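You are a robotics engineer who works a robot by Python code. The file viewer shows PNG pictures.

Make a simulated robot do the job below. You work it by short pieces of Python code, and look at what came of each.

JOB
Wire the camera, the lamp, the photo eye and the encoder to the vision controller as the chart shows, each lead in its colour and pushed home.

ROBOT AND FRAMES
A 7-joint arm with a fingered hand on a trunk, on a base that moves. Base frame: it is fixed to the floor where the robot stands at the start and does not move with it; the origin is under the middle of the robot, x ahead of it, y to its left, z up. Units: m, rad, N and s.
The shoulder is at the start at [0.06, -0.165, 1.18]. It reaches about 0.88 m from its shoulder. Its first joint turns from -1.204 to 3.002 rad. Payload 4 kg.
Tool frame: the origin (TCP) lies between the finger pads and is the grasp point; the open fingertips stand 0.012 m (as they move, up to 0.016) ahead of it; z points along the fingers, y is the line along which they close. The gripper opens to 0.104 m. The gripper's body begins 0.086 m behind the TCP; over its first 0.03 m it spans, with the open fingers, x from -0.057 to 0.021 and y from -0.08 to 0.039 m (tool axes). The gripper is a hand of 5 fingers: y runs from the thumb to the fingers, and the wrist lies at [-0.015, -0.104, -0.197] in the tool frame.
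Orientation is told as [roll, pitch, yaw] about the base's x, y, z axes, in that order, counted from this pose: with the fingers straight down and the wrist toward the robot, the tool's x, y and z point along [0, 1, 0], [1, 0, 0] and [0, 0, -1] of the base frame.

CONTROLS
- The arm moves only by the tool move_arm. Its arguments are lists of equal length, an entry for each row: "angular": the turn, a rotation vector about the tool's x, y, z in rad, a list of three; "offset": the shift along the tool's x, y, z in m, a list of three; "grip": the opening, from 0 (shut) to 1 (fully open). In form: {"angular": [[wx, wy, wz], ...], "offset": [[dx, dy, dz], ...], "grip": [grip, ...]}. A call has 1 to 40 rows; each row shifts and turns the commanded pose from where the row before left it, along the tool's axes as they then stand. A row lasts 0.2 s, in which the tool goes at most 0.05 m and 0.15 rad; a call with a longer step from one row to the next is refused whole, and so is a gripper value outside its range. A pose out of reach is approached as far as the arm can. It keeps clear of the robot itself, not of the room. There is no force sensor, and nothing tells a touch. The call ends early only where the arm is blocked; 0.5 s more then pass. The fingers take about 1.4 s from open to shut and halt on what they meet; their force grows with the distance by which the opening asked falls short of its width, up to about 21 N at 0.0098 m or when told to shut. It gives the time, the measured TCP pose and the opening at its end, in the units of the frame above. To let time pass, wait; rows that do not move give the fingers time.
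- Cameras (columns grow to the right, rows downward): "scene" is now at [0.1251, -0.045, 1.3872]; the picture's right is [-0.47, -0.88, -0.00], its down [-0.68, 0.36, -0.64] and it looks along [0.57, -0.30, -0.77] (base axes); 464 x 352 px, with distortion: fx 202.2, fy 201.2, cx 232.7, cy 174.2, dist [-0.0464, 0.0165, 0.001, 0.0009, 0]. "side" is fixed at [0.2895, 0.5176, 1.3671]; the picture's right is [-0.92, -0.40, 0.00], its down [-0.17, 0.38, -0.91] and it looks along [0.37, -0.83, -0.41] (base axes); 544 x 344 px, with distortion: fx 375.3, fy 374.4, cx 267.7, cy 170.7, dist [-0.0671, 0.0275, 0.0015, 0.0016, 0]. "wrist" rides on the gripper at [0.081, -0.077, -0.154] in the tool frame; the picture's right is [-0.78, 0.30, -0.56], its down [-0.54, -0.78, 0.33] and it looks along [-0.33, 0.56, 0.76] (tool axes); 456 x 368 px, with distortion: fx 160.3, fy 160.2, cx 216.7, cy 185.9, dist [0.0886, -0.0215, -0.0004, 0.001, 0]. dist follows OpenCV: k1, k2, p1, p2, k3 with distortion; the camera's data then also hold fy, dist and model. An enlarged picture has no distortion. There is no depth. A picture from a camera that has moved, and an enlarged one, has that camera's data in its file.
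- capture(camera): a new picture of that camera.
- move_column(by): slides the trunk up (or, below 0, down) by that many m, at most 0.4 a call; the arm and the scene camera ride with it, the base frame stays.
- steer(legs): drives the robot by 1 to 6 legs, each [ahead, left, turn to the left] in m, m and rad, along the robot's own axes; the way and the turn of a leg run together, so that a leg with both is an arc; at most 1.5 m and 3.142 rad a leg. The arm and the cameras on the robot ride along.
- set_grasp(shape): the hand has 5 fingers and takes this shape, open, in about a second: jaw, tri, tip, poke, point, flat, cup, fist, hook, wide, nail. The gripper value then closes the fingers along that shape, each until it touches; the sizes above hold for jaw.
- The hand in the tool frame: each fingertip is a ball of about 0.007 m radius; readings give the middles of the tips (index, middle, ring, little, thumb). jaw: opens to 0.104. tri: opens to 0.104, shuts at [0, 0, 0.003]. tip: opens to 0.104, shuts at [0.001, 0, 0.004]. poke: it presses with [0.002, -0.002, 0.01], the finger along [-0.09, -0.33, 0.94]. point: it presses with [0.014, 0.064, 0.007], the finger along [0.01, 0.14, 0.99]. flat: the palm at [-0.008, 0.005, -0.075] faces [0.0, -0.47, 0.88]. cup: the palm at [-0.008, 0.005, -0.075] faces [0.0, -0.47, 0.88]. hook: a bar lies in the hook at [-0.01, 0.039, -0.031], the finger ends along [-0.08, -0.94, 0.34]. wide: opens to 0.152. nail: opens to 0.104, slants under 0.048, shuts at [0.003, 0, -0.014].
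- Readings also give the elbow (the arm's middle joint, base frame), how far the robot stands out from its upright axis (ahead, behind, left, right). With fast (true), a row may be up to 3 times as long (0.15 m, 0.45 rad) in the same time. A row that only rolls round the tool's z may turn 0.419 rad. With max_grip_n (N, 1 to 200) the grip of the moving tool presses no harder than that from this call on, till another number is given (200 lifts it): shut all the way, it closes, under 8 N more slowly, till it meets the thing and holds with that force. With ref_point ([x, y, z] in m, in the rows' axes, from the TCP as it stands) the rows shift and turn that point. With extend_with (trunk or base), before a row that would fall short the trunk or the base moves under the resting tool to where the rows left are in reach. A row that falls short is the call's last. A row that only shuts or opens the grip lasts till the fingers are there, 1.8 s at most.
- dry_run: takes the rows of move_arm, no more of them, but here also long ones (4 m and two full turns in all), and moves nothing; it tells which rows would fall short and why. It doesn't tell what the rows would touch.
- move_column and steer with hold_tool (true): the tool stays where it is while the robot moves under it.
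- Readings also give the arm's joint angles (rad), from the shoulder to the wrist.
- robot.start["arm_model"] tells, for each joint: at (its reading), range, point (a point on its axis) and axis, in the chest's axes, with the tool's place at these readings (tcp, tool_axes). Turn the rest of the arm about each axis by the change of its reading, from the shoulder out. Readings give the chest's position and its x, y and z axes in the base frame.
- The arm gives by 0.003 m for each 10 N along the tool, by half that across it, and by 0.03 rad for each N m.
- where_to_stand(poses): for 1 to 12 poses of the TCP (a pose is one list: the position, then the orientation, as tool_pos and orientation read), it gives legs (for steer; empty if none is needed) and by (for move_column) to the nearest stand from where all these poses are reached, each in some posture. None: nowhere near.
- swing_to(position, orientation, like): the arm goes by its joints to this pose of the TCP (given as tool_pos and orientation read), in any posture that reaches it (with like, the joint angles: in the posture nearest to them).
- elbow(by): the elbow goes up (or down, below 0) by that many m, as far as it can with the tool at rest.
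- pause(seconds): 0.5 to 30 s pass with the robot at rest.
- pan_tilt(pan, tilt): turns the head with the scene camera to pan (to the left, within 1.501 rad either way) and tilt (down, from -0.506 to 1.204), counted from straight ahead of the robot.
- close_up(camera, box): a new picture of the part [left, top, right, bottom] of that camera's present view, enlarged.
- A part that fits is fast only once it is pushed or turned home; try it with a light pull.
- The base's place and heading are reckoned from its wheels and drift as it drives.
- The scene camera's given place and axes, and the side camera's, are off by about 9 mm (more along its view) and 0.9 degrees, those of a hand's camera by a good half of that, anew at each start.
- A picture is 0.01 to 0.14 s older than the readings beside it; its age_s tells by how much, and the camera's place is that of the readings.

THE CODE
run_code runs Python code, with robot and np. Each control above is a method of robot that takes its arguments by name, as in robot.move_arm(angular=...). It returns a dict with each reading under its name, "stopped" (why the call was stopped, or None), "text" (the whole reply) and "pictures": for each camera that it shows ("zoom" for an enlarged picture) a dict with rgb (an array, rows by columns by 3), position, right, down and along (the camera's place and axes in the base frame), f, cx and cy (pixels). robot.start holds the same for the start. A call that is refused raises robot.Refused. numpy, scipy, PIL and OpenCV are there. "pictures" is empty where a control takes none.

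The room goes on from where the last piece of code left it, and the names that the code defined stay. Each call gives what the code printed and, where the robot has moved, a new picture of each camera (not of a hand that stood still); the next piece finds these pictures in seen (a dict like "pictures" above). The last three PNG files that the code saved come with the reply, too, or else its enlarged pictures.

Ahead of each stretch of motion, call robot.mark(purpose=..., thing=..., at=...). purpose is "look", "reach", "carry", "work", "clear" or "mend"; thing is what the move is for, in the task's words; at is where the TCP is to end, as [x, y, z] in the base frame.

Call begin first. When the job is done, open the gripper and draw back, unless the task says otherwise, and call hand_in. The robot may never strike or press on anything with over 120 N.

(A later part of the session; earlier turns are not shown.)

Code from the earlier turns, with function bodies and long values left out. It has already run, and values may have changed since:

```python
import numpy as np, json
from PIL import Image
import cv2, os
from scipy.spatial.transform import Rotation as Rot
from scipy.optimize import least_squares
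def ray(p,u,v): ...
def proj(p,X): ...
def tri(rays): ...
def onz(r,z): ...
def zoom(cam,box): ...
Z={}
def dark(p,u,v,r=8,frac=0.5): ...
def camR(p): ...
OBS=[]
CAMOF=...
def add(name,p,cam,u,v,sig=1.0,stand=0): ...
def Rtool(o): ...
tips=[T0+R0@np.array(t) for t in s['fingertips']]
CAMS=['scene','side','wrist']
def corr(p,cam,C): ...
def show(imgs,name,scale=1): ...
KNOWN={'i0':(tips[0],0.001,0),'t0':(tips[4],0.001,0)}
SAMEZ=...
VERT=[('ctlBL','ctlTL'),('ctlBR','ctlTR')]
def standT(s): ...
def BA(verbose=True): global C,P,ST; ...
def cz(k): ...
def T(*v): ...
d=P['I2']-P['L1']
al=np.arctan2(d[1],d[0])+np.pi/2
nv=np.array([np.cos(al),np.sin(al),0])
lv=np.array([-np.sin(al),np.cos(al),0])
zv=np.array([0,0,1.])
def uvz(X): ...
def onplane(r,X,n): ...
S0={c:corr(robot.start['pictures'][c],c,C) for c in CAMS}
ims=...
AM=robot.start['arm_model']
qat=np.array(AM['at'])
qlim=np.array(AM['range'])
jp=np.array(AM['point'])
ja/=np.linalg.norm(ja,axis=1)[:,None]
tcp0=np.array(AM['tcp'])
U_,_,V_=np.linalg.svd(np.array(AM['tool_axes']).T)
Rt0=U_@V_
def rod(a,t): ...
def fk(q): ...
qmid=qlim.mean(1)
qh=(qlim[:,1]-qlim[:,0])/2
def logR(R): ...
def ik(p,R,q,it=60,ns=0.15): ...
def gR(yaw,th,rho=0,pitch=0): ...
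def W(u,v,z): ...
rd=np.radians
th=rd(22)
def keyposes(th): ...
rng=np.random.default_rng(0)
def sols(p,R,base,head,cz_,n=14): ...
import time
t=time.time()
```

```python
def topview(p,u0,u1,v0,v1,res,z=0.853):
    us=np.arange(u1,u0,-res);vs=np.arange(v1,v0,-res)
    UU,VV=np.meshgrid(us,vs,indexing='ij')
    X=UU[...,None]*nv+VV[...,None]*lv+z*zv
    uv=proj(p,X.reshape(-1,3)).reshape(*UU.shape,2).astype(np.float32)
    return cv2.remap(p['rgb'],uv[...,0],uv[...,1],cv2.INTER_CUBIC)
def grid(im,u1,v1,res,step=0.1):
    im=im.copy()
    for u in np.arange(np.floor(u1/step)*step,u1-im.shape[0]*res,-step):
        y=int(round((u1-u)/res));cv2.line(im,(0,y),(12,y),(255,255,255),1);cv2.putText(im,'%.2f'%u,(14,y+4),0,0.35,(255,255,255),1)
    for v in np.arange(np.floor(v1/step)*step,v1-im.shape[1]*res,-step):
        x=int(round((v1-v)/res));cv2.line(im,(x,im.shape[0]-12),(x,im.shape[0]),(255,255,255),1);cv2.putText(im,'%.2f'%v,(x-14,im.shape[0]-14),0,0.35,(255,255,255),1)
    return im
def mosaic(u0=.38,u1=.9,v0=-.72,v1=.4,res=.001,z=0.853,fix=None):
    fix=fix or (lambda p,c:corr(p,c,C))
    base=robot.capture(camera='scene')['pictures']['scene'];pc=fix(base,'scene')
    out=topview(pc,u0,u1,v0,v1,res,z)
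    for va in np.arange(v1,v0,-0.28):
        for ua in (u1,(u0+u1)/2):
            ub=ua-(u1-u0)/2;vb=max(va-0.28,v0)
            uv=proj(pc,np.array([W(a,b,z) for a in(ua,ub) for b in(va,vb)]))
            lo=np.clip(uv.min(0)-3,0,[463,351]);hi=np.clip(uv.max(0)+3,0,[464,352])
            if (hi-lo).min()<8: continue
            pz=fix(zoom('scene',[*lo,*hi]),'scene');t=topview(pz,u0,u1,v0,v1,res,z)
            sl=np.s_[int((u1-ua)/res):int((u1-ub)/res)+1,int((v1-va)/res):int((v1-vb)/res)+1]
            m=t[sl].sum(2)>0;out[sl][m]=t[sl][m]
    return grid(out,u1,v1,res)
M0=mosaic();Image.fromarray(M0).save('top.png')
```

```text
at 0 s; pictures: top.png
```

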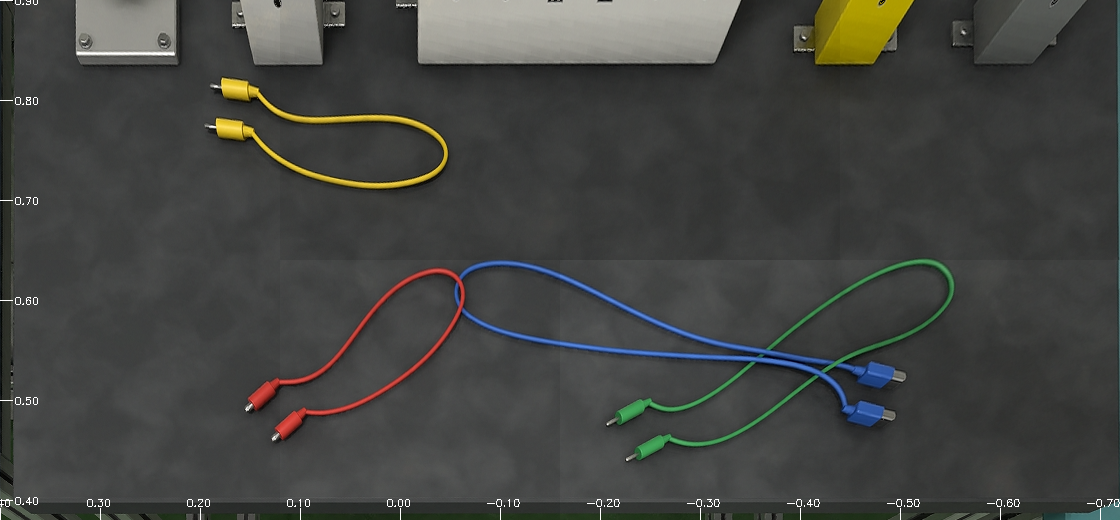

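```python
KP=keyposes(rd(22))
def margin(q): return (qh-np.abs(q-qmid)).min()
for base,head,czz in [((.14,-.10),0,1.18),((.14,-.10),0,1.25),((.14,-.10),0,1.32),((.16,-.12),0,1.25),((.17,-.15),0,1.28),((.16,-.12),-.26,1.25)]:
    print(base,head,czz)
    Rb=rod(zv,head);b=W(*base,czz)
    seeds={'bpick':[1.13,1.39,-1.72,1.67,-1.44,1.68,.94],'cam':[1.18,.07,-1.3,.86,-1.76,.59,-.32],'C2':[.76,1,-1.07,1.21,-.92,.74,-1.35],'gpick':[.63,.9,-1.24,2.2,-2.4,.6,-1.9],'enc':[1.18,1.12,-1.56,.45,-1.15,1.01,-1.85],'ypick':[1.26,.21,-1.73,1.08,-2.4,.72,-1.52],'rpick':[.87,.54,-1.51,2.01,-2.66,.92,-1.89]}
    for k,q0 in seeds.items():
        p,R=KP[k];q,e,ps=ik(Rb.T@(p-b),Rb.T@R,np.array(q0));print('   ',k,'%.3f %.2f'%(e,margin(q)),q.round(2),uvz(Rb@ps[3]+b).round(2))
r=robot.where_to_stand(poses=[[*map(float,KP[k][0]),*map(float,Rot.from_matrix(KP[k][1]@np.array([[0,1,0],[1,0,0],[0,0,-1.]])).as_euler('xyz'))] for k in KP]);print(r['text'])
```

```text
(0.14, -0.1) 0 1.18
    bpick 0.000 0.15 [ 1.12  1.49 -1.52  1.78 -1.41  1.86  0.99] [ 0.37 -0.55  1.16]
    cam 0.000 0.53 [ 1.34  0.13 -1.42  0.97 -1.69  0.62 -0.17] [ 0.57 -0.18  1.11]
    C2 0.000 1.15 [ 0.85  1.09 -1.06  1.36 -1.    0.78 -1.16] [ 0.45 -0.49  1.08]
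    gpick 0.112 0.00 [ 1.72  1.89 -2.27  2.35 -1.46  0.61 -3.  ] [ 0.24 -0.58  1.16]
    enc 0.000 0.60 [ 1.26  1.23 -1.4   0.63 -1.4   1.14 -1.72] [ 0.44 -0.51  1.14]
    ypick 0.000 0.59 [ 1.42  0.26 -1.77  1.22 -2.28  0.8  -1.51] [ 0.57 -0.22  1.13]
    rpick 0.000 0.34 [ 1.05  0.55 -1.51  2.13 -2.53  1.02 -1.82] [ 0.53 -0.33  1.03]
(0.14, -0.1) 0 1.25
    bpick 0.000 0.30 [ 1.01  1.39 -1.58  1.67 -1.46  1.7   0.95] [ 0.39 -0.54  1.21]
    cam 0.000 0.49 [ 1.23  0.08 -1.41  0.86 -1.66  0.54 -0.31] [ 0.55 -0.17  1.14]
    C2 0.000 1.18 [ 0.74  0.99 -1.03  1.21 -0.95  0.75 -1.33] [ 0.45 -0.47  1.11]
    gpick 0.154 0.00 [ 1.33  1.66 -2.18  2.21 -1.37  0.26 -3.  ] [ 0.31 -0.57  1.24]
    enc 0.000 0.41 [ 1.11  1.11 -1.36  0.45 -1.3   1.04 -1.84] [ 0.46 -0.49  1.18]
    ypick 0.000 0.49 [ 1.3   0.2  -1.79  1.08 -2.37  0.69 -1.48] [ 0.56 -0.2   1.15]
    rpick 0.000 0.20 [ 0.84  0.54 -1.48  2.01 -2.66  0.93 -1.92] [ 0.5  -0.33  1.05]
(0.14, -0.1) 0 1.32
    bpick 0.000 0.44 [ 0.89  1.27 -1.6   1.51 -1.49  1.57  0.9 ] [ 0.41 -0.52  1.25]
    cam 0.000 0.39 [ 1.12 -0.01 -1.36  0.65 -1.53  0.47 -0.59] [ 0.53 -0.14  1.18]
    C2 0.000 0.96 [ 0.66  0.85 -0.98  1.   -0.91  0.78 -1.53] [ 0.45 -0.44  1.14]
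    gpick 0.174 0.00 [-0.67  1.18 -0.11  2.03 -1.57  0.49 -3.  ] [ 0.26 -0.56  1.21]
    enc 0.020 0.00 [ 1.02  0.87 -1.26  0.03 -1.2   1.02 -2.11] [ 0.5  -0.43  1.2 ]
    ypick 0.000 0.44 [ 1.17  0.11 -1.82  0.87 -2.42  0.56 -1.48] [ 0.55 -0.18  1.18]
    rpick 0.000 0.11 [ 0.65  0.5  -1.41  1.85 -2.75  0.81 -2.04] [ 0.46 -0.33  1.08]
(0.16, -0.12) 0 1.25
    bpick 0.000 0.33 [ 0.97  1.41 -1.56  1.76 -1.46  1.68  1.03] [ 0.4  -0.57  1.21]
    cam 0.000 0.46 [ 1.24  0.06 -1.46  0.9  -1.74  0.51 -0.18] [ 0.57 -0.18  1.14]
    C2 0.000 1.18 [ 0.72  1.02 -1.05  1.33 -0.99  0.67 -1.26] [ 0.46 -0.5   1.11]
    gpick 0.000 0.06 [-0.18  1.66 -0.79  2.29 -1.92  0.09 -2.94] [ 0.36 -0.58  1.26]
    enc 0.000 0.75 [ 1.05  1.27 -1.37  0.79 -1.35  0.97 -1.64] [ 0.44 -0.54  1.2 ]
    ypick 0.000 0.46 [ 1.3   0.16 -1.81  1.11 -2.41  0.73 -1.41] [ 0.58 -0.21  1.16]
    rpick 0.000 0.15 [ 0.85  0.47 -1.52  2.01 -2.71  0.98 -1.85] [ 0.52 -0.33  1.05]
(0.17, -0.15) 0 1.28
    bpick 0.000 0.40 [ 0.93  1.33 -1.59  1.77 -1.47  1.6   1.1 ] [ 0.43 -0.58  1.22]
    cam 0.000 0.34 [ 1.2  -0.06 -1.47  0.73 -1.69  0.47 -0.27] [ 0.56 -0.17  1.16]
    C2 0.000 1.18 [ 0.69  0.96 -1.08  1.33 -1.03  0.6  -1.25] [ 0.47 -0.51  1.13]
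    gpick 0.000 0.25 [ 0.26  1.49 -1.25  2.27 -2.46  0.2  -2.47] [ 0.37 -0.61  1.24]
    enc 0.000 0.90 [ 0.97  1.29 -1.38  0.93 -1.38  0.87 -1.51] [ 0.44 -0.58  1.22]
    ypick 0.000 0.44 [ 1.26  0.05 -1.85  0.96 -2.42  0.69 -1.38] [ 0.58 -0.21  1.17]
    rpick 0.000 0.08 [ 0.82  0.37 -1.56  1.89 -2.78  0.95 -1.82] [ 0.53 -0.33  1.06]
(0.16, -0.12) -0.26 1.25
    bpick 0.000 0.28 [ 1.29  1.06 -1.84  1.65 -1.44  1.73  1.03] [ 0.39 -0.57  1.19]
    cam 0.017 0.00 [ 1.24 -0.4  -1.42  0.41 -1.41  0.57 -0.68] [ 0.51 -0.13  1.15]
    C2 0.000 1.07 [ 0.91  0.67 -1.17  1.16 -1.13  0.79 -1.23] [ 0.44 -0.48  1.09]
    gpick 0.031 0.00 [ 1.1   1.34 -1.88  2.22 -1.76  0.37 -3.  ] [ 0.3  -0.61  1.2 ]
    enc 0.000 0.55 [ 1.23  0.87 -1.44  0.58 -1.46  1.04 -1.68] [ 0.44 -0.53  1.18]
    ypick 0.000 0.19 [ 1.26 -0.21 -1.82  0.8  -2.26  0.65 -1.66] [ 0.53 -0.19  1.15]
    rpick 0.000 0.25 [ 0.97  0.21 -1.67  1.87 -2.61  0.9  -1.91] [ 0.5  -0.33  1.06]
legs: [[0.3, -0.225, 0.0]]
by: 0.1
at 0 s; pictures: scene, wrist, side
```

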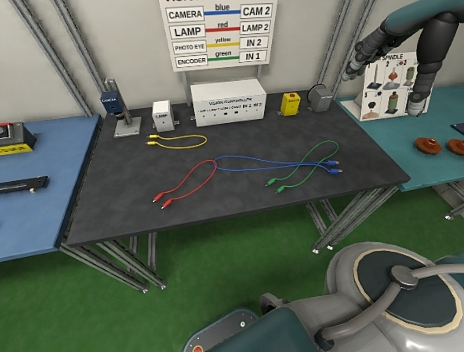

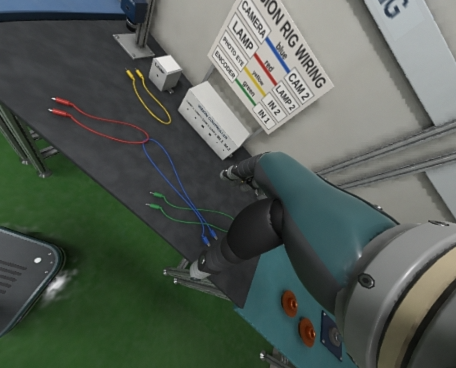

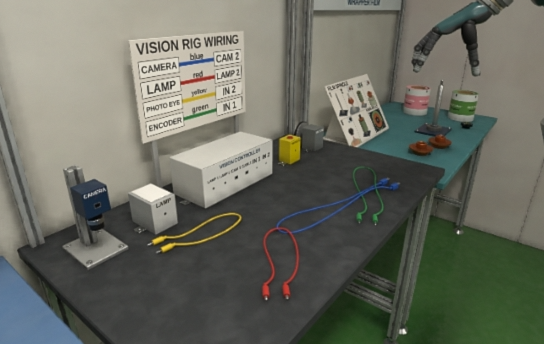

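```python
import warnings;warnings.filterwarnings('ignore')
B0=np.array([[0,1,0],[1,0,0],[0,0,-1.]])
def eul(R): return [float(x) for x in Rot.from_matrix(R@B0).as_euler('xyz')]
def pl(p,R): return [float(x) for x in p]+eul(R)
for k in KP:
    r=robot.where_to_stand(poses=[pl(*KP[k])]);print(k,r['legs'],r['by'])
for ks in (['bpick','cam','C2'],['bpick','cam','C2','gpick'],['bpick','cam','C2','enc'],['ypick','rpick','lamp','L2','pe','I2']):
    r=robot.where_to_stand(poses=[pl(*KP[k]) for k in ks]);print(ks,r['legs'],r['by'])
```

```text
bpick [[0.075, -0.075, 0.0]] 0.0
C2 [[0.15, -0.15, 0.0]] 0.0
cam [[0.15, 0.075, 0.0]] 0.0
rpick [] 0.0
lamp [[0.15, 0.0, 0.0]] 0.0
L2 [[0.15, 0.0, 0.0]] 0.0
ypick [[0.15, 0.0, 0.0]] 0.0
I2 [[0.15, -0.075, 0.0]] 0.0
pe [[0.15, -0.15, 0.0]] 0.0
gpick [] 0.0
I1 [[0.15, -0.075, 0.0]] 0.0
enc [[0.225, -0.225, 0.0]] 0.0
['bpick', 'cam', 'C2'] [[0.225, 0.0, 0.0]] 0.0
['bpick', 'cam', 'C2', 'gpick'] [[0.225, 0.0, 0.0]] 0.0
['bpick', 'cam', 'C2', 'enc'] [[0.3, -0.15, 0.0]] 0.0
['ypick', 'rpick', 'lamp', 'L2', 'pe', 'I2'] [[0.225, -0.15, 0.0]] 0.0
at 0 s; pictures: scene, wrist, side
```

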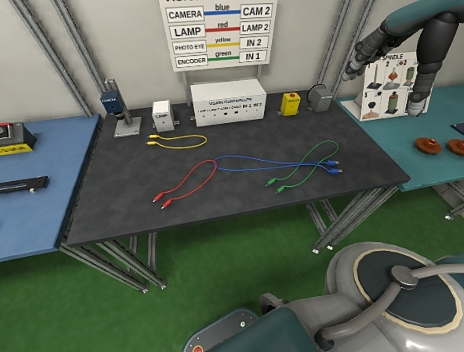

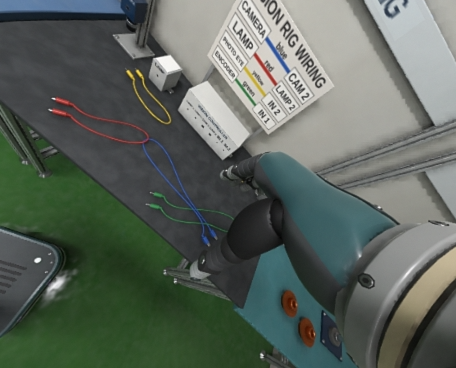

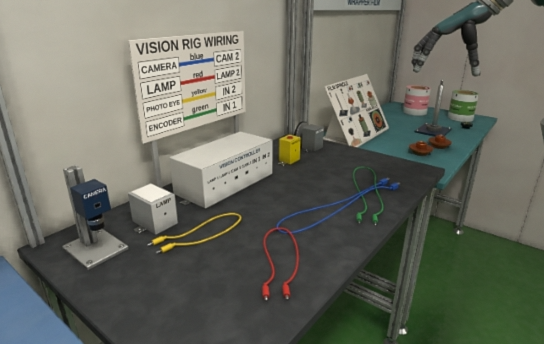

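```python
b=W(.16,-.11,0)
robot.mark(purpose='reach',thing='blue lead plug',at=[float(x) for x in W(.49,-.46,.86)])
r=robot.set_grasp(shape='tip');print(r['text'])
r=robot.steer(legs=[[float(b[0]+.003),float(b[1]),0.0]]);print(r['stopped'])
r=robot.move_column(by=0.07);print(r['text'])
last=r
```

```text
time: 0.9
tool_pos: [0.2698, -0.3785, 1.2408]
orientation: [0.002, 0.001, -0.001]
finger_gap: 0.1031
shape: tip
fingertips: [[0.0013, 0.058, 0.0037], [-0.0092, -0.0039, -0.0436], [-0.0251, -0.0076, -0.0504], [-0.0367, -0.0074, -0.0562], [0.0009, -0.0588, 0.0017]]
joint angles: [1.183, 2.124, -0.398, 2.119, 2.075, -1.497, 0.272]
elbow: [-0.0926, -0.458, 1.2642]
trunk travel left (down, up): [-0.675, 0.235]
robot x, y, heading: [-0.0031, -0.0002, 0.004]
stands out: [0.337, 0.24, 0.24, 0.538]
chest position: [-0.0006, -0.0047, 1.1812]
chest axes: [[1.0, 0.0, 0.0002], [0.0, 1.0, 0.0038], [-0.0002, -0.0038, 1.0]]
head pan, tilt: [-0.487, 0.873]
None
time: 4.6
tool_pos: [0.3957, -0.5285, 1.3101]
orientation: [0.002, -0.001, -0.004]
finger_gap: 0.1041
shape: tip
fingertips: [[0.0008, 0.0576, 0.0021], [-0.0083, -0.0043, -0.0473], [-0.0255, -0.0074, -0.0549], [-0.0359, -0.0083, -0.0618], [0.0, -0.06, 0.0018]]
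joint angles: [1.187, 2.124, -0.401, 2.119, 2.073, -1.497, 0.271]
elbow: [0.0356, -0.6047, 1.3298]
trunk travel left (down, up): [-0.745, 0.165]
robot x, y, heading: [0.1264, -0.1472, -0.003]
stands out: [0.338, 0.24, 0.24, 0.538]
chest position: [0.1278, -0.1513, 1.2498]
chest axes: [[1.0, -0.0039, 0.0002], [0.0039, 1.0, 0.0038], [-0.0002, -0.0038, 1.0]]
head pan, tilt: [-0.487, 0.873]
at 5 s; pictures: scene, wrist, side
```

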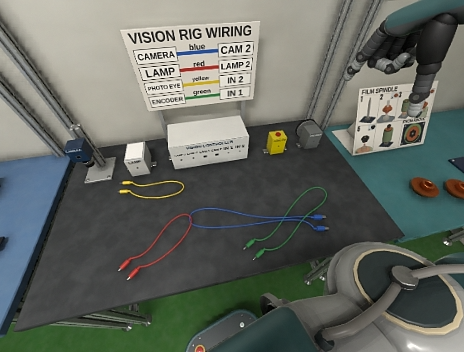

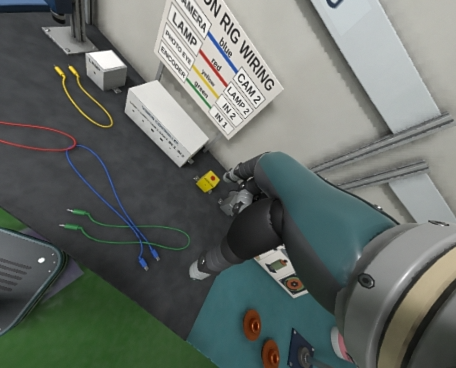

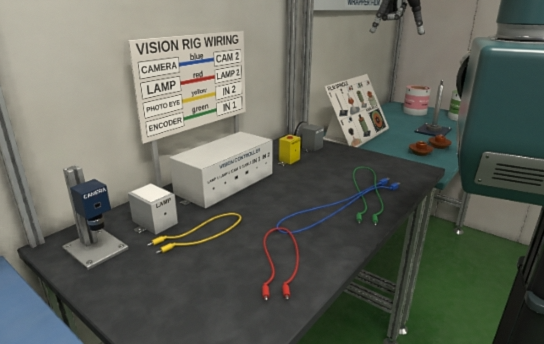

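```python
STAND=1
ST=np.vstack([ST,[0,0,0]]) if len(ST)<2 else ST
def toS(X):
    R,t=standT(ST[STAND]);return (np.asarray(X)-t)@R
def fix(p,cam):
    q=corr(p,cam,C)
    if cam=='side':
        R,t=standT(ST[STAND]);q['position']=R.T@(q['position']-t)
        for k in('right','down','along'): q[k]=R.T@q[k]
    return q
FULL={}
def full(cam):
    FULL[cam]=robot.capture(camera=cam)['pictures'][cam];return FULL[cam]
def zat(cam,X,w=None,fresh=False):
    p=full(cam) if fresh or cam not in FULL else FULL[cam]
    H,Wd=p['rgb'].shape[:2];w=w or Wd/6;h=w*H/Wd
    u,v=proj(fix(p,cam),X)[0]
    l=np.clip(u-w/2,0,Wd-w);t=np.clip(v-h/2,0,H-h)
    return zoom(cam,[l,t,l+w,t+h])
def refresh():
    for c in CAMS: full(c)
def mark_pts(p,cam,Xs,col=(255,0,255),r=4):
    im=p['rgb'].copy()
    for uv in proj(fix(p,cam),np.array(Xs)):
        if np.abs(uv).max()<5000: cv2.circle(im,(int(round(uv[0]*16)),int(round(uv[1]*16))),r*16,col,1,cv2.LINE_AA,4)
    return im
refresh()
SN=['cam','lamp','L1','L2','C1','C2','I1','I2','pe','enc']
Zs={}
ims=[]
for cam,keys in(('scene',['cam','lamp','L2','I1','pe','enc']),('wrist',['lamp','C1','pe'])):
    for k in keys:
        Zs[cam,k]=zat(cam,toS(P[k]));ims.append(mark_pts(Zs[cam,k],cam,[toS(P[n]) for n in SN]))
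show(ims[:3],'a.png');show(ims[3:6],'b.png');show(ims[6:],'c.png')
```

```text
at 5 s; pictures: a.png, b.png, c.png
```

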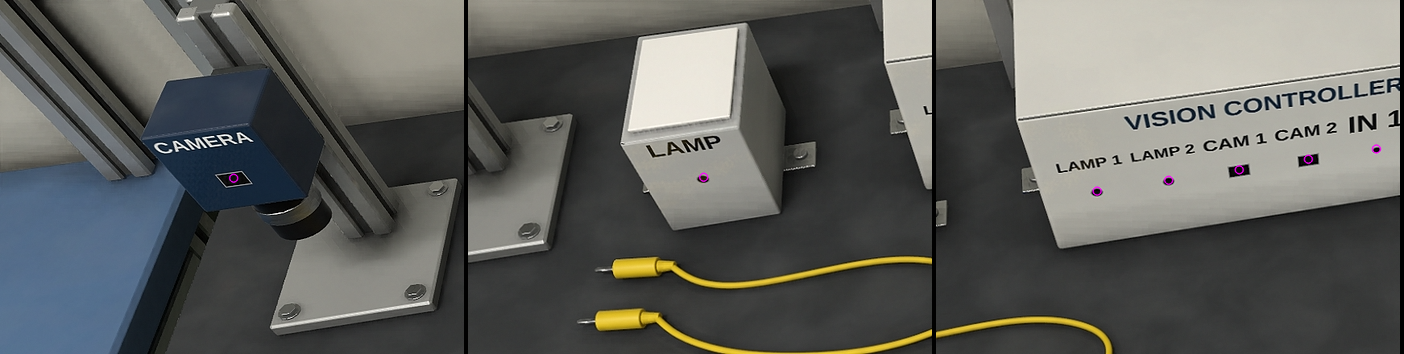

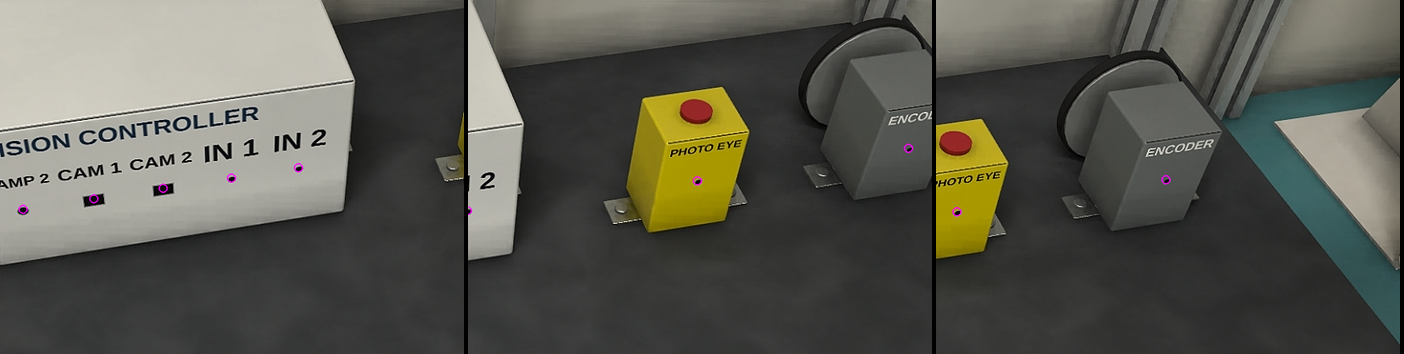

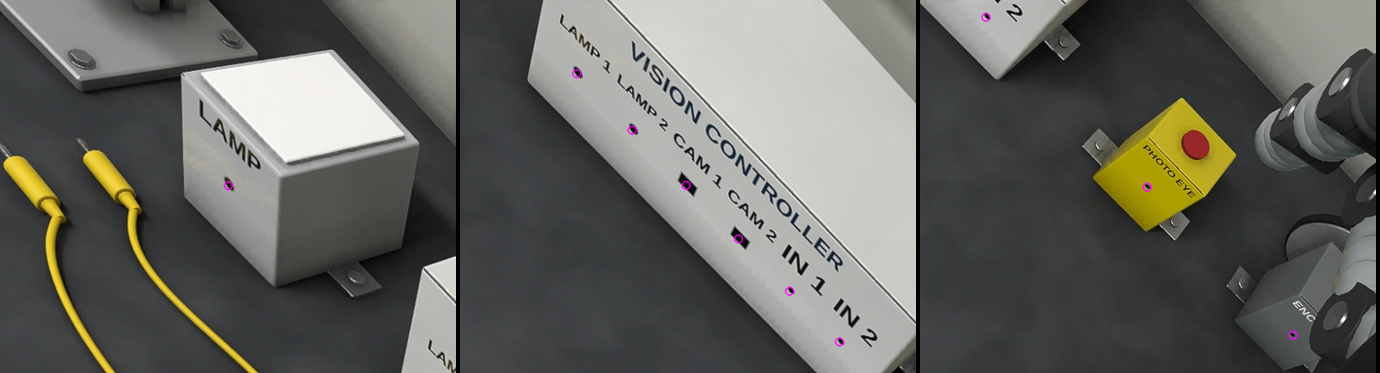

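```python
def camsock(p,u,v,r=25):
    u0,v0=int(round(u)),int(round(v));s=p['rgb'][v0-r:v0+r+1,u0-r:u0+r+1].astype(float)
    m=((s[...,2]-s[...,0]<12)&(s.mean(2)<45)).astype(np.uint8);m=cv2.morphologyEx(m,cv2.MORPH_OPEN,np.ones((3,3)))
    n,lab=cv2.connectedComponents(m);yy,xx=np.nonzero(lab==lab[r,r]);assert lab[r,r]>0
    return xx.mean()+u0-r,yy.mean()+v0-r
def addsocks(p,cam,names,tol=6,sig=0.7):
    q=fix(p,cam)
    for n in names:
        X=toS(P[n]);u,v=proj(q,X)[0];H,Wd=p['rgb'].shape[:2];dist=(X-q['position'])@q['along']
        rr=int(p['f']/dist*(0.0095 if n in('C1','C2','cam') else 0.0055))+2
        if not(rr<u<Wd-rr and rr<v<H-rr): continue
        try: u2,v2=camsock(p,u,v,rr) if n=='cam' else dark(p,u,v,rr)
        except Exception as e: print('fail',n);continue
        ok=np.hypot(u2-u,v2-v)<tol;print(cam,n,'d=%.1f %.1f'%(u2-u,v2-v),'' if ok else 'skip')
        if ok: add(n,p,cam,u2,v2,sig,STAND)
for (cam,k),ns in {('scene','cam'):['cam'],('scene','lamp'):['lamp'],('scene','L2'):['L1','L2','C1'],('scene','I1'):['C2','I1','I2'],('scene','pe'):['pe'],('scene','enc'):['enc'],('wrist','lamp'):['lamp'],('wrist','C1'):SN[2:8],('wrist','pe'):['pe','enc']}.items():
    addsocks(Zs[cam,k],cam,ns)
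for n,cam,k,u,v in [('scr1','scene','cam',290,311),('scr2','scene','cam',415,291),('scr2','wrist','lamp',82,58),('y1tip','scene','lamp',128,270),('y2tip','scene','lamp',111,322),('y1tip','wrist','lamp',80,140),('ctlBL','scene','L2',123,248),('ctlTL','scene','L2',82,120),('ctlBR','scene','I1',343,211),('ctlTR','scene','I1',354,80),('ctlBL','wrist','C1',68,80),('ctlBR','wrist','pe',77,80),('lampBL','scene','lamp',206,230),('lampBR','scene','lamp',312,214),('lampBR','wrist','lamp',275,286)]:
    add(n,Zs[cam,k],cam,u,v,2,1)
BA()
for n in P: print(n,uvz(toS(P[n])))
h1=zoom('scene',[335,0,464,125]);h2=zoom('wrist',[180,140,310,290]);h3=zoom('side',[360,0,450,50])
show([h1['rgb'],h2['rgb'],h3['rgb']],'a.png')
```

```text
scene cam d=0.2 1.2 
scene lamp d=-0.6 2.0 
scene L1 d=-0.1 1.3 
scene L2 d=-0.0 1.4 
scene C1 d=-0.1 1.1 
scene C2 d=0.2 1.5 
scene I1 d=0.3 1.4 
scene I2 d=0.6 1.4 
scene pe d=0.9 1.5 
scene enc d=0.7 1.6 
wrist lamp d=0.8 -1.8 
wrist L1 d=1.3 -1.2 
wrist L2 d=1.3 -1.1 
wrist C1 d=1.4 -1.1 
wrist C2 d=1.5 -0.9 
wrist I1 d=1.6 -0.7 
wrist I2 d=1.5 -0.4 
wrist pe d=0.4 -0.7 
wrist enc d=-0.4 -0.4 
rms 0.4874636287029878
scene [ 0.0057  0.0049 -0.0099 -0.0134  0.0027 -0.0161]
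side [ 0.0028 -0.0006  0.0087  0.0016 -0.0022 -0.0049]
wrist [-0.0015 -0.0019  0.0003 -0.0136  0.0037  0.0028]
stands [[ 0.      0.      0.    ]
 [-0.0011 -0.002   0.0025]]
cam [0.8377 0.2676 0.9876]
lamp [0.8376 0.1088 0.895 ]
L1 [ 0.8378 -0.0549  0.8998]
L2 [ 0.8378 -0.1005  0.8997]
C1 [ 0.8377 -0.1464  0.8997]
C2 [ 0.8378 -0.1921  0.8996]
I1 [ 0.8378 -0.2379  0.8995]
I2 [ 0.838  -0.2837  0.8994]
pe [ 0.8385 -0.4485  0.8937]
enc [ 0.8392 -0.6088  0.893 ]
y1tip [0.8103 0.1846 0.8561]
y2tip [0.7708 0.1903 0.856 ]
g1tip [ 0.4738 -0.2064  0.8561]
g2tip [ 0.4386 -0.2255  0.8559]
r1tip [0.4873 0.151  0.8593]
r2tip [0.4578 0.1247 0.8595]
ctlBL [ 0.8395 -0.0214  0.8515]
ctlBR [ 0.8388 -0.3178  0.8512]
ctlTL [ 0.8391 -0.0214  0.9679]
ctlTR [ 0.8395 -0.3177  0.9681]
ctlBackR [ 0.9749 -0.317   0.9679]
scr1 [0.8496 0.306  0.861 ]
scr2 [0.8494 0.2291 0.8611]
lampBL [0.8387 0.1418 0.8513]
lampBR [0.8389 0.0746 0.8513]
b1c [ 0.5252 -0.449   0.8601]
b2c [ 0.4882 -0.439   0.8594]
i0 [ 0.4125 -0.2757  1.2371]
t0 [ 0.3003 -0.3099  1.2392]
at 5 s; pictures: a.png
```

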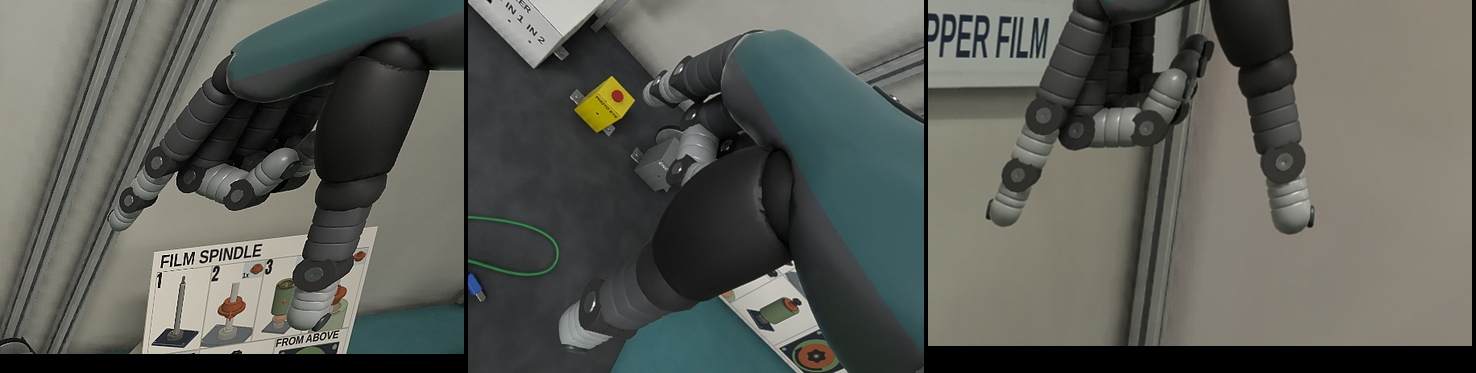

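```python
def frameA(a,up=None):
    a=a/np.linalg.norm(a);up=zv if up is None else up;y=np.cross(up,a);y/=np.linalg.norm(y);return np.stack([a,y,np.cross(a,y)],1)
BL=dict(L=.024,w=.012,h=.015,sl=.014,sw=.008,sh=.0117,bl=.011)
def boxv(x0,x1,w,h): return np.array([[x,y,z] for x in(x0,x1) for y in(-w/2,w/2) for z in(-h/2,h/2)])
ED=[(0,1),(0,2),(1,3),(2,3),(4,5),(4,6),(5,7),(6,7),(0,4),(1,5),(2,6),(3,7)]
def line(im,a,b,col): 
    if np.abs(np.r_[a,b]).max()<20000: cv2.line(im,tuple(int(round(x*16)) for x in a),tuple(int(round(x*16)) for x in b),col,1,cv2.LINE_AA,4)
def drawblue(im,q,o,R,col=(255,255,0)):
    for V in(boxv(-BL['L'],0,BL['w'],BL['h']),boxv(0,BL['sl'],BL['sw'],BL['sh'])):
        uv=proj(q,o+V@R.T)
        for i,j in ED: line(im,uv[i],uv[j],col)
    return im
bc=toS(W(.505,-.465,.858))
VB={'scene':zat('scene',bc,34),'side':zat('side',bc,36),'wrist':zat('wrist',bc,34)}
show([VB[c]['rgb'] for c in CAMS],'a.png')
```

```text
at 5 s; pictures: a.png
```

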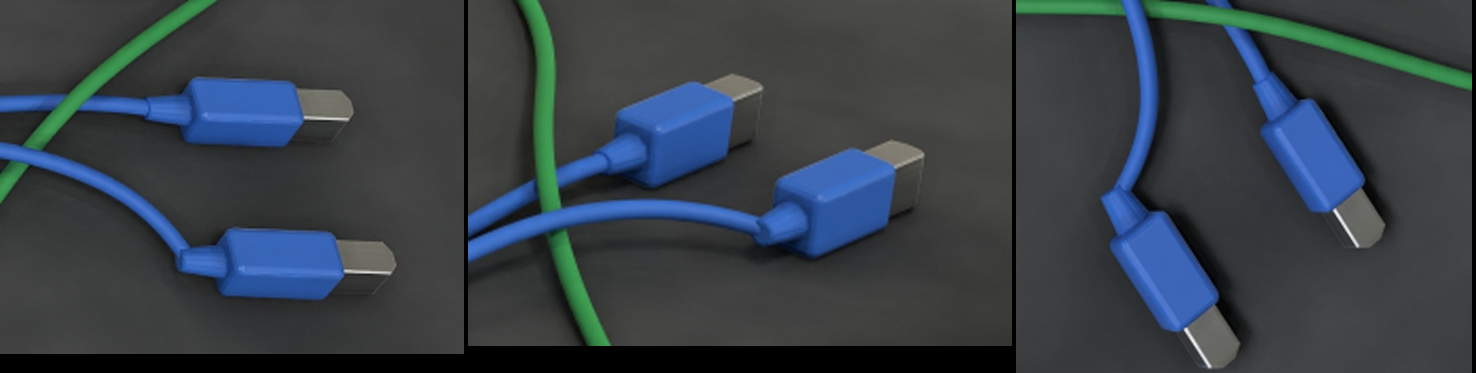

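```python
from skimage import measure as _m
```

```text
Traceback (most recent call last):
  File "code21", line 2, in <module>
    from skimage import measure as _m
ModuleNotFoundError: No module named 'skimage'
at 5 s; pictures: none, as the robot has not moved
```

```python
def cmask(rgb,col):
    r,g,b=[rgb[...,i].astype(float) for i in range(3)];s=r+g+b+30
    return {'blue':(b-r)/s,'red':(r-g)/s,'green':(g-r)/s*1.3,'yellow':((r+g)/2-b)/s}[col]
def cpts(p,col,thr=0.17,step=3):
    m=cv2.resize(cmask(p['rgb'],col).astype(np.float32),None,fx=3,fy=3,interpolation=cv2.INTER_LINEAR)>thr
    cs,_=cv2.findContours(m.astype(np.uint8),cv2.RETR_EXTERNAL,cv2.CHAIN_APPROX_NONE)
    cs=[c[:,0] for c in cs if len(c)>60]
    if not cs: return np.zeros((0,2))
    c=np.vstack(cs)[::step*2].astype(float);c=(c+0.5)/3-0.5;H,Wd=p['rgb'].shape[:2]
    return c[(c[:,0]>1)&(c[:,1]>1)&(c[:,0]<Wd-2)&(c[:,1]<H-2)]
def sdhull(uv,pts):
    h=uv[cv2.convexHull(uv.astype(np.float32),returnPoints=False)[:,0]]
    e=np.roll(h,-1,0)-h;L=np.linalg.norm(e,axis=1);k=L>1e-6;h=h[k];e=e[k]/L[k,None];n=np.c_[e[:,1],-e[:,0]]
    n*=np.sign(((h-h.mean(0))*n).sum(1))[:,None]
    return (pts@n.T-(h*n).sum(1)).max(1),h
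_s=np.array([[np.cos(a)*np.cos(b),np.sin(a)*np.cos(b),np.sin(b)] for a in np.arange(0,2*np.pi,np.pi/8) for b in np.arange(-np.pi/2,np.pi/2+.01,np.pi/8)])
def rbox(x0,x1,w,h,r):
    V=boxv(x0+r,x1-r,w-2*r,h-2*r);c=V.mean(0)
    return np.vstack([v+r*_s[(_s*np.sign(v-c)>-1e-6).all(1)] for v in V])
_a=np.arange(0,2*np.pi,np.pi/16)
def rev(prof): return np.vstack([np.c_[np.full(len(_a),x),r*np.cos(_a),r*np.sin(_a)] for x,r in prof])
def parts(col,D):
    if col=='blue': return [rbox(-D['L'],0,D['w'],D['h'],.0018),rev([(-D['L'],.0038),(-D['L']-.0085,.0026)])]
    return [rev([(0,D['r']-.0007),(-.0007,D['r']),(-D['L']+.001,D['r']),(-D['L'],D['r']-.001)]),rev([(-D['L'],D['r']*.62),(-D['L']-D['bl'],.0024)])]
def metal(col,D):
    if col=='blue': return [boxv(0,D['sl'],D['sw'],D['sh'])]
    return [rev([(0,D['pr']),(D['sl']-D['pr']*.6,D['pr']),(D['sl'],D['pr']*.4)])]
def overlay(q,col,D,o,R,up=1):
    im=cv2.resize(q['rgb'],None,fx=up,fy=up,interpolation=cv2.INTER_CUBIC) if up!=1 else q['rgb'].copy()
    for V in parts(col,D)+metal(col,D):
        uv=(proj(q,o+V@R.T)+.5)*up-.5;h=sdhull(uv,uv[:1])[1]
        for a,b in zip(h,np.roll(h,-1,0)): line(im,a,b,(255,0,255))
    return im
def fitplug(views,col,D,o,R,dof,dims=(),gates=(.003,.0015,.0008),keys=(),prior=None,verbose=True):
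    # views: corrected pictures. dof: indices of [dx,dy,dz,rx,ry,rz] in the plug frame. keys: (view, point in plug frame, u, v, weight)
    D=dict(D);cp=[cpts(q,col) for q in views];x=np.zeros(len(dof)+len(dims));dof=list(dof)
    def get(x):
        d=np.zeros(6);d[dof]=x[:len(dof)];D2=dict(D)
        for k,dv in zip(dims,x[len(dof):]): D2[k]=D[k]+dv*1e-3
        return o+R@d[:3]*1e-3,R@rod(*( (d[3:]/np.linalg.norm(d[3:]),np.linalg.norm(d[3:])*.05) if np.linalg.norm(d[3:])>0 else (zv,0))),D2
    def res(x,pts):
        o2,R2,D2=get(x);ps=parts(col,D2);out=[]
        for q,c in zip(views,pts):
            sc=((o2-q['position'])@q['along'])/q['f']
            out.append(np.min([sdhull(proj(q,o2+V@R2.T),c)[0] for V in ps],0)*sc if len(c) else np.zeros(0))
        return out
    for g in gates:
        pts=[c[np.abs(e)<g] for c,e in zip(cp,res(x,cp))]
        def f(x):
            r=[e*1e3*np.sqrt(60/max(len(e),60)) for e in res(x,pts)];o2,R2,D2=get(x)
            for q,X,u,v,w in keys:
                r.append((proj(q,o2+R2@np.array(X))[0]-[u,v])*((o2-q['position'])@q['along'])/q['f']*1e3*w)
            r.append(x*(0.02 if prior is None else np.asarray(prior)))
            return np.concatenate(r)
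        x=least_squares(f,x,loss='soft_l1',f_scale=.25,diff_step=None,max_nfev=25).x
    o2,R2,D2=get(x)
    if verbose: print('fit',[(len(e),round(float(np.sqrt((e**2).mean())*1e3),2) if len(e) else 0) for e in res(x,pts)])
    return o2,R2,D2
V=[fix(VB[c],c) for c in CAMS]
PL={}
for nm,pix in(('b2',[(338,265),(410,193),(186,314)]),('b1',[(298,113),(252,118),(333,198)])):
    o=tri([ray(q,*uv) for q,uv in zip(V,pix)])[0];o[2]=.858
    o,R,D=fitplug(V,'blue',BL,o,frameA(np.array([np.cos(rd(-121)),np.sin(rd(-121)),0])),range(6),('L','w','h'),gates=(.004,.002,.001,.0007))
    PL[nm]=(o,R);print(nm,uvz(o),'yaw',np.degrees(np.arctan2(R[1,0],R[0,0])),'up',R[:,2],D)
    show([overlay(q,'blue',D,o,R) for q in V],nm+'.png')
```

```text
fit [(177, 0.26), (128, 0.33), (171, 0.21)]
b2 [ 0.4781 -0.4743  0.8596] yaw -119.66967516313879 up [ 0.0336 -0.0126  0.9994] {'L': np.float64(0.027684848471913347), 'w': np.float64(0.01207038768946467), 'h': np.float64(0.014227110755535802), 'sl': 0.014, 'sw': 0.008, 'sh': 0.0117, 'bl': 0.011}
fit [(169, 0.27), (136, 0.33), (155, 0.21)]
b1 [ 0.5166 -0.4849  0.8591] yaw -119.56082796495646 up [ 0.0044 -0.002   1.    ] {'L': np.float64(0.027725133014308338), 'w': np.float64(0.012369156646529033), 'h': np.float64(0.01391560196898389), 'sl': 0.014, 'sw': 0.008, 'sh': 0.0117, 'bl': 0.011}
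at 5 s; pictures: b2.png, b1.png
```

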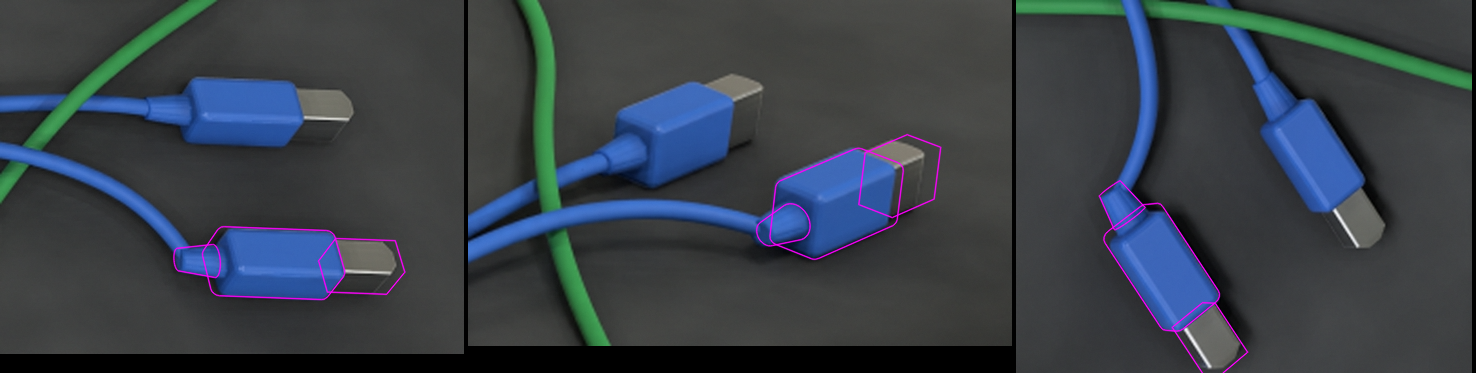

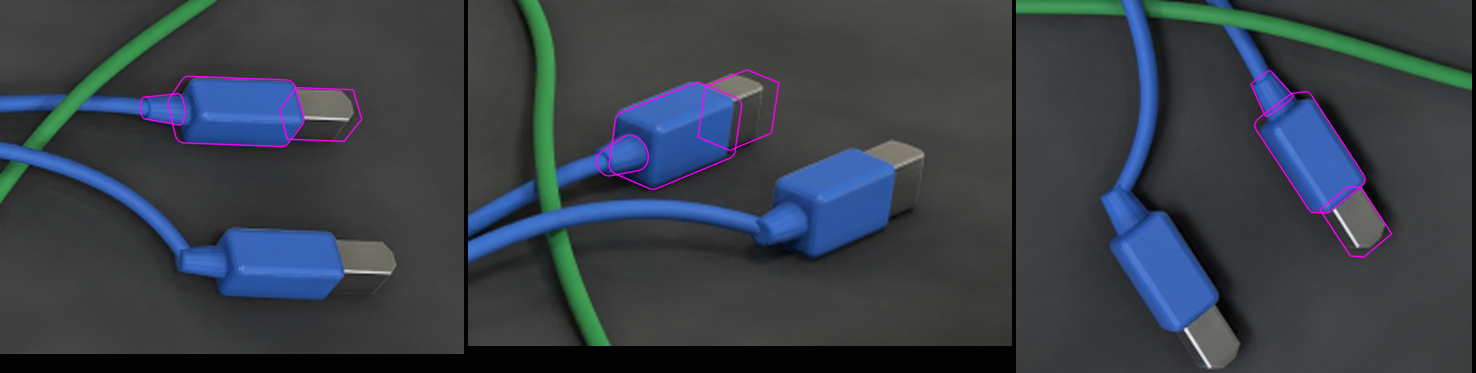

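```python
def parts(col,D):
    if col=='blue': return [rbox(-D['L'],0,D['w'],D['h'],.0018),rev([(-D['L'],.0038),(-D['L']-D['bl'],.0026)])]
    return [rev([(0,D['r']-.0007),(-.0007,D['r']),(-D['L']+.001,D['r']),(-D['L'],D['r']-.001)]),rev([(-D['L'],D['r']*.62),(-D['L']-D['bl'],.0024)])]
BL.update(L=.025,h=.0145,w=.0115,bl=.0095,sl=.013)
for nm in('b2','b1'):
    o,R=PL[nm]
    o,R,D=fitplug(V,'blue',BL,o-R[:,0]*.0007,frameA(R[:,0]*[1,1,0]),[0,1,2,5],('L','w','h'),gates=(.0015,.001,.0007))
    PL[nm]=(o,R);print(nm,uvz(o),'yaw',np.degrees(np.arctan2(R[1,0],R[0,0])),D)
    show([overlay(q,'blue',D,o,R) for q in V],nm+'.png')
TH=rd(30)
PINCH=np.array([0.001,0,0.004])
def grasp_pose(o,a,back,zc,th=None):
    R=gR(np.arctan2(a[1],a[0]),TH if th is None else th);c=o-a*back;c=np.r_[c[:2],zc]
    return c-R@PINCH,R
def chest(r): 
    A=np.array(r['chest axes']).T;U_,_,V_=np.linalg.svd(A);return np.array(r['chest position']),U_@V_
def myik(p,R,q0,r=None,**k):
    c,A=chest(r or last);q,e,ps=ik(A.T@(p-c),A.T@R,np.array(q0,float),**k);return q,e,ps@A.T+c
pg,Rg=grasp_pose(PL['b2'][0],PL['b2'][1][:,0],.013,.860)
ph=pg+[0,0,.11]
qh_,e,ps=myik(ph,Rg,[1.0,1.4,-1.56,1.7,-1.46,1.7,1.0]);print(qh_,e,margin(qh_),uvz(ps[3]))
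qg,e,ps=myik(pg,Rg,qh_);print(qg,e,margin(qg),uvz(ps[3]))
c,A=chest(last);q0=np.array(last['joint angles'])
for t in np.linspace(0,1,11):
    p,R,ps,_=fk(q0+(qh_-q0)*t);print(uvz(A@p+c),uvz(A@ps[5]+c),uvz(A@ps[3]+c))
```

```text
fit [(186, 0.23), (116, 0.44), (182, 0.25)]
b2 [ 0.4782 -0.4744  0.8594] yaw -119.40731089037602 {'L': np.float64(0.026521244146571362), 'w': np.float64(0.012381105650883918), 'h': np.float64(0.013967527788683496), 'sl': 0.013, 'sw': 0.008, 'sh': 0.0117, 'bl': 0.0095}
fit [(180, 0.33), (134, 0.34), (161, 0.24)]
b1 [ 0.5166 -0.4849  0.859 ] yaw -119.62405313540198 {'L': np.float64(0.027071085785895524), 'w': np.float64(0.012412503189375083), 'h': np.float64(0.013991889125169283), 'sl': 0.013, 'sw': 0.008, 'sh': 0.0117, 'bl': 0.0095}
[ 1.0922  1.5231 -1.4406  2.0072 -1.4037  2.0024  1.2205] 3.387999773988765e-16 0.004704835959867815 [ 0.378  -0.5734  1.2354]
[ 0.9642  1.3787 -1.5939  1.8327 -1.5392  1.7514  1.1631] 2.8441001681421824e-16 0.25572504663711015 [ 0.4107 -0.5559  1.2011]
[ 0.5171 -0.4042  1.3114] [ 0.4191 -0.4444  1.5085] [ 0.1869 -0.5763  1.3312]
[ 0.6178 -0.4271  1.3306] [ 0.4546 -0.4519  1.4816] [ 0.2075 -0.582   1.3243]
[ 0.6921 -0.4353  1.3618] [ 0.488  -0.4555  1.4511] [ 0.2281 -0.5863  1.3166]
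[ 0.7363 -0.4134  1.3877] [ 0.5185 -0.4553  1.4173] [ 0.2484 -0.5892  1.3083]
[ 0.7498 -0.3606  1.3876] [ 0.5456 -0.4515  1.3808] [ 0.2685 -0.5908  1.2993]
[ 0.7334 -0.2934  1.3459] [ 0.5686 -0.4446  1.3421] [ 0.2883 -0.591   1.2898]
[ 0.6897 -0.2401  1.2618] [ 0.5871 -0.4348  1.3017] [ 0.3075 -0.59    1.2797]
[ 0.6269 -0.2283  1.1527] [ 0.6009 -0.4226  1.2604] [ 0.3262 -0.5876  1.2691]
[ 0.5597 -0.2711  1.0494] [ 0.6096 -0.4086  1.2187] [ 0.3442 -0.584   1.2582]
[ 0.5068 -0.3585  0.9834] [ 0.6131 -0.3933  1.1771] [ 0.3615 -0.5793  1.2469]
[ 0.4822 -0.459   0.973 ] [ 0.6115 -0.3774  1.1362] [ 0.378  -0.5734  1.2354]
at 5 s; pictures: b2.png, b1.png
```

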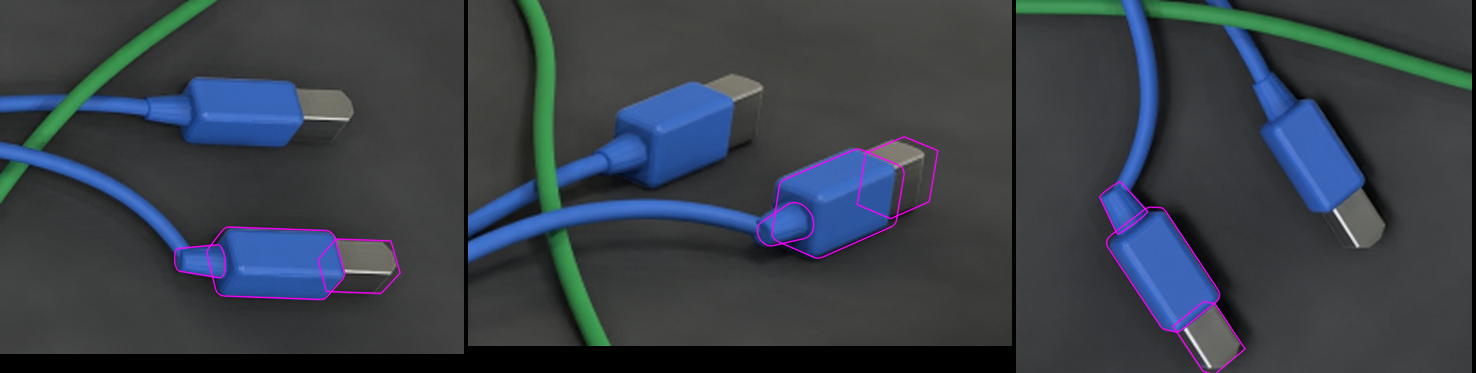

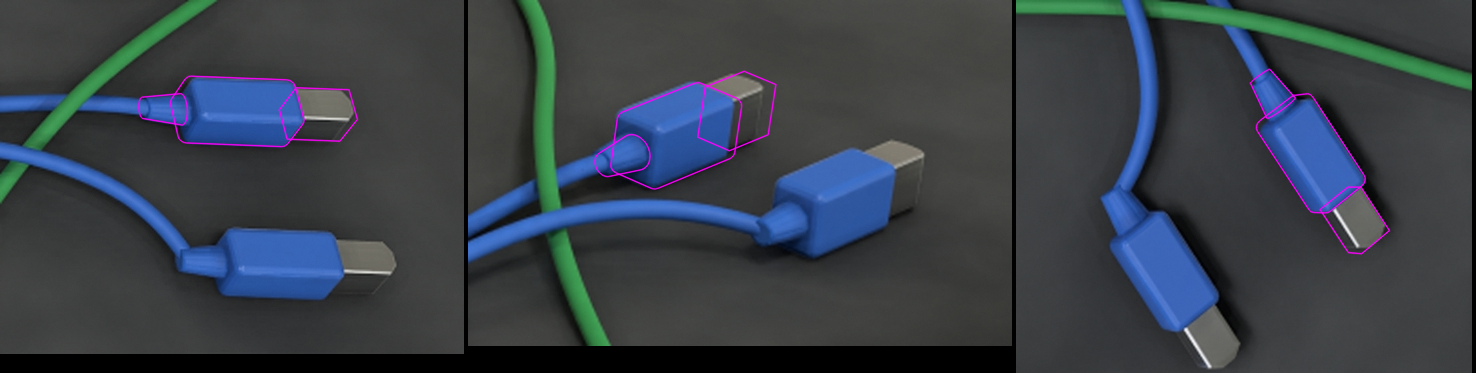

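```python
def upd(r):
    global last;last=r;FULL.clear()
    print('t=%.1f'%r['time'],'stopped:',r['stopped'],'tcp(uvz)',uvz(np.array(r['tool_pos'])),'gap',r['finger_gap'],'q',r['joint angles'],'chest z',r['chest position'][2])
def cur():
    return np.array(last['tool_pos']),Rtool(last['orientation'])
ph=pg+[0,0,.08];Rh=rod(zv,rd(18))@Rg
qh_,e,ps=myik(ph,Rh,qg);print(qh_,e,margin(qh_))
robot.mark(purpose='reach',thing='blue lead plug',at=[float(x) for x in pg])
try:
    r=robot.swing_to(position=[float(x) for x in ph],orientation=eul(Rh),like=[float(x) for x in qh_]);upd(r);print(r['text'])
except robot.Refused as e: print('refused',e)
```

```text
[ 1.0973  1.4815 -1.5603  2.1103 -1.6291  1.9775  1.0608] 2.237726045655905e-16 0.02961104696346628
t=11.2 stopped: None tcp(uvz) [ 0.483  -0.4593  0.9436] gap 0.1041 q [0.867, 1.471, -1.323, 2.117, -1.639, 2.0, 1.077] chest z 1.2535
time: 11.2
tool_pos: [0.3497, -0.5674, 0.9436]
orientation: [0.523, -0.001, 2.941]
finger_gap: 0.1041
shape: tip
fingertips: [[0.0008, 0.0576, 0.0021], [-0.0083, -0.0043, -0.0473], [-0.0255, -0.0074, -0.0549], [-0.0359, -0.0083, -0.0618], [0.0, -0.06, 0.0018]]
joint angles: [0.867, 1.471, -1.323, 2.117, -1.639, 2.0, 1.077]
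elbow: [0.232, -0.6512, 1.2212]
trunk travel left (down, up): [-0.745, 0.165]
robot x, y, heading: [0.1264, -0.1471, -0.003]
stands out: [0.411, 0.24, 0.24, 0.574]
chest position: [0.1286, -0.1519, 1.2535]
chest axes: [[1.0, -0.0039, -0.0011], [0.0039, 1.0, 0.0038], [0.001, -0.0038, 1.0]]
head pan, tilt: [-0.487, 0.873]
at 11 s; pictures: scene, wrist, side
```

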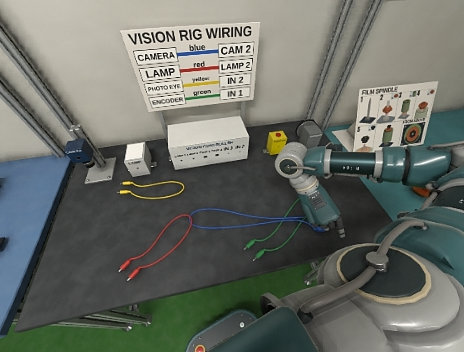

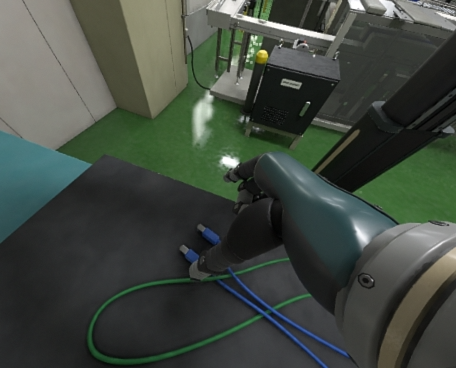

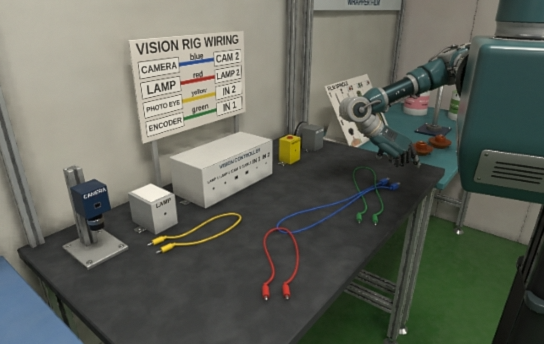

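```python
p,R=cur();print(p-ph,logR(R@Rh.T))
refresh()
tp=[p+R@np.array(t) for t in last['fingertips']]
zw=zat('wrist',toS(W(.5,-.47,.858)),70)
qw=fix(zw,'wrist')
im=overlay(qw,'blue',BL,*PL['b2'],up=2);q2=dict(qw);
show([cv2.resize(zw['rgb'],None,fx=2,fy=2,interpolation=cv2.INTER_CUBIC),im],'a.png')
zs=zat('side',p+[0,0,.01],90);zc=zat('scene',p+[0,0,.02],76)
def tipdraw(pz,cam,tp,up=1):
    q=fix(pz,cam);im=cv2.resize(pz['rgb'],None,fx=up,fy=up,interpolation=cv2.INTER_CUBIC)
    for t,r_ in((tp[0],.007),(tp[4],.0083)):
        uv=(proj(q,t)[0]+.5)*up-.5;d=(t-q['position'])@q['along']
        cv2.circle(im,tuple(int(round(x*16)) for x in uv),int(round(16*up*r_*q['f']/d)),(255,0,255),1,cv2.LINE_AA,4)
    return im
show([tipdraw(zs,'side',tp,1),tipdraw(zc,'scene',tp,1)],'b.png',1.6)
```

```text
[ 0.0006 -0.0005  0.0006] [ 0.0008  0.0009 -0.0015]
at 11 s; pictures: a.png, b.png
```

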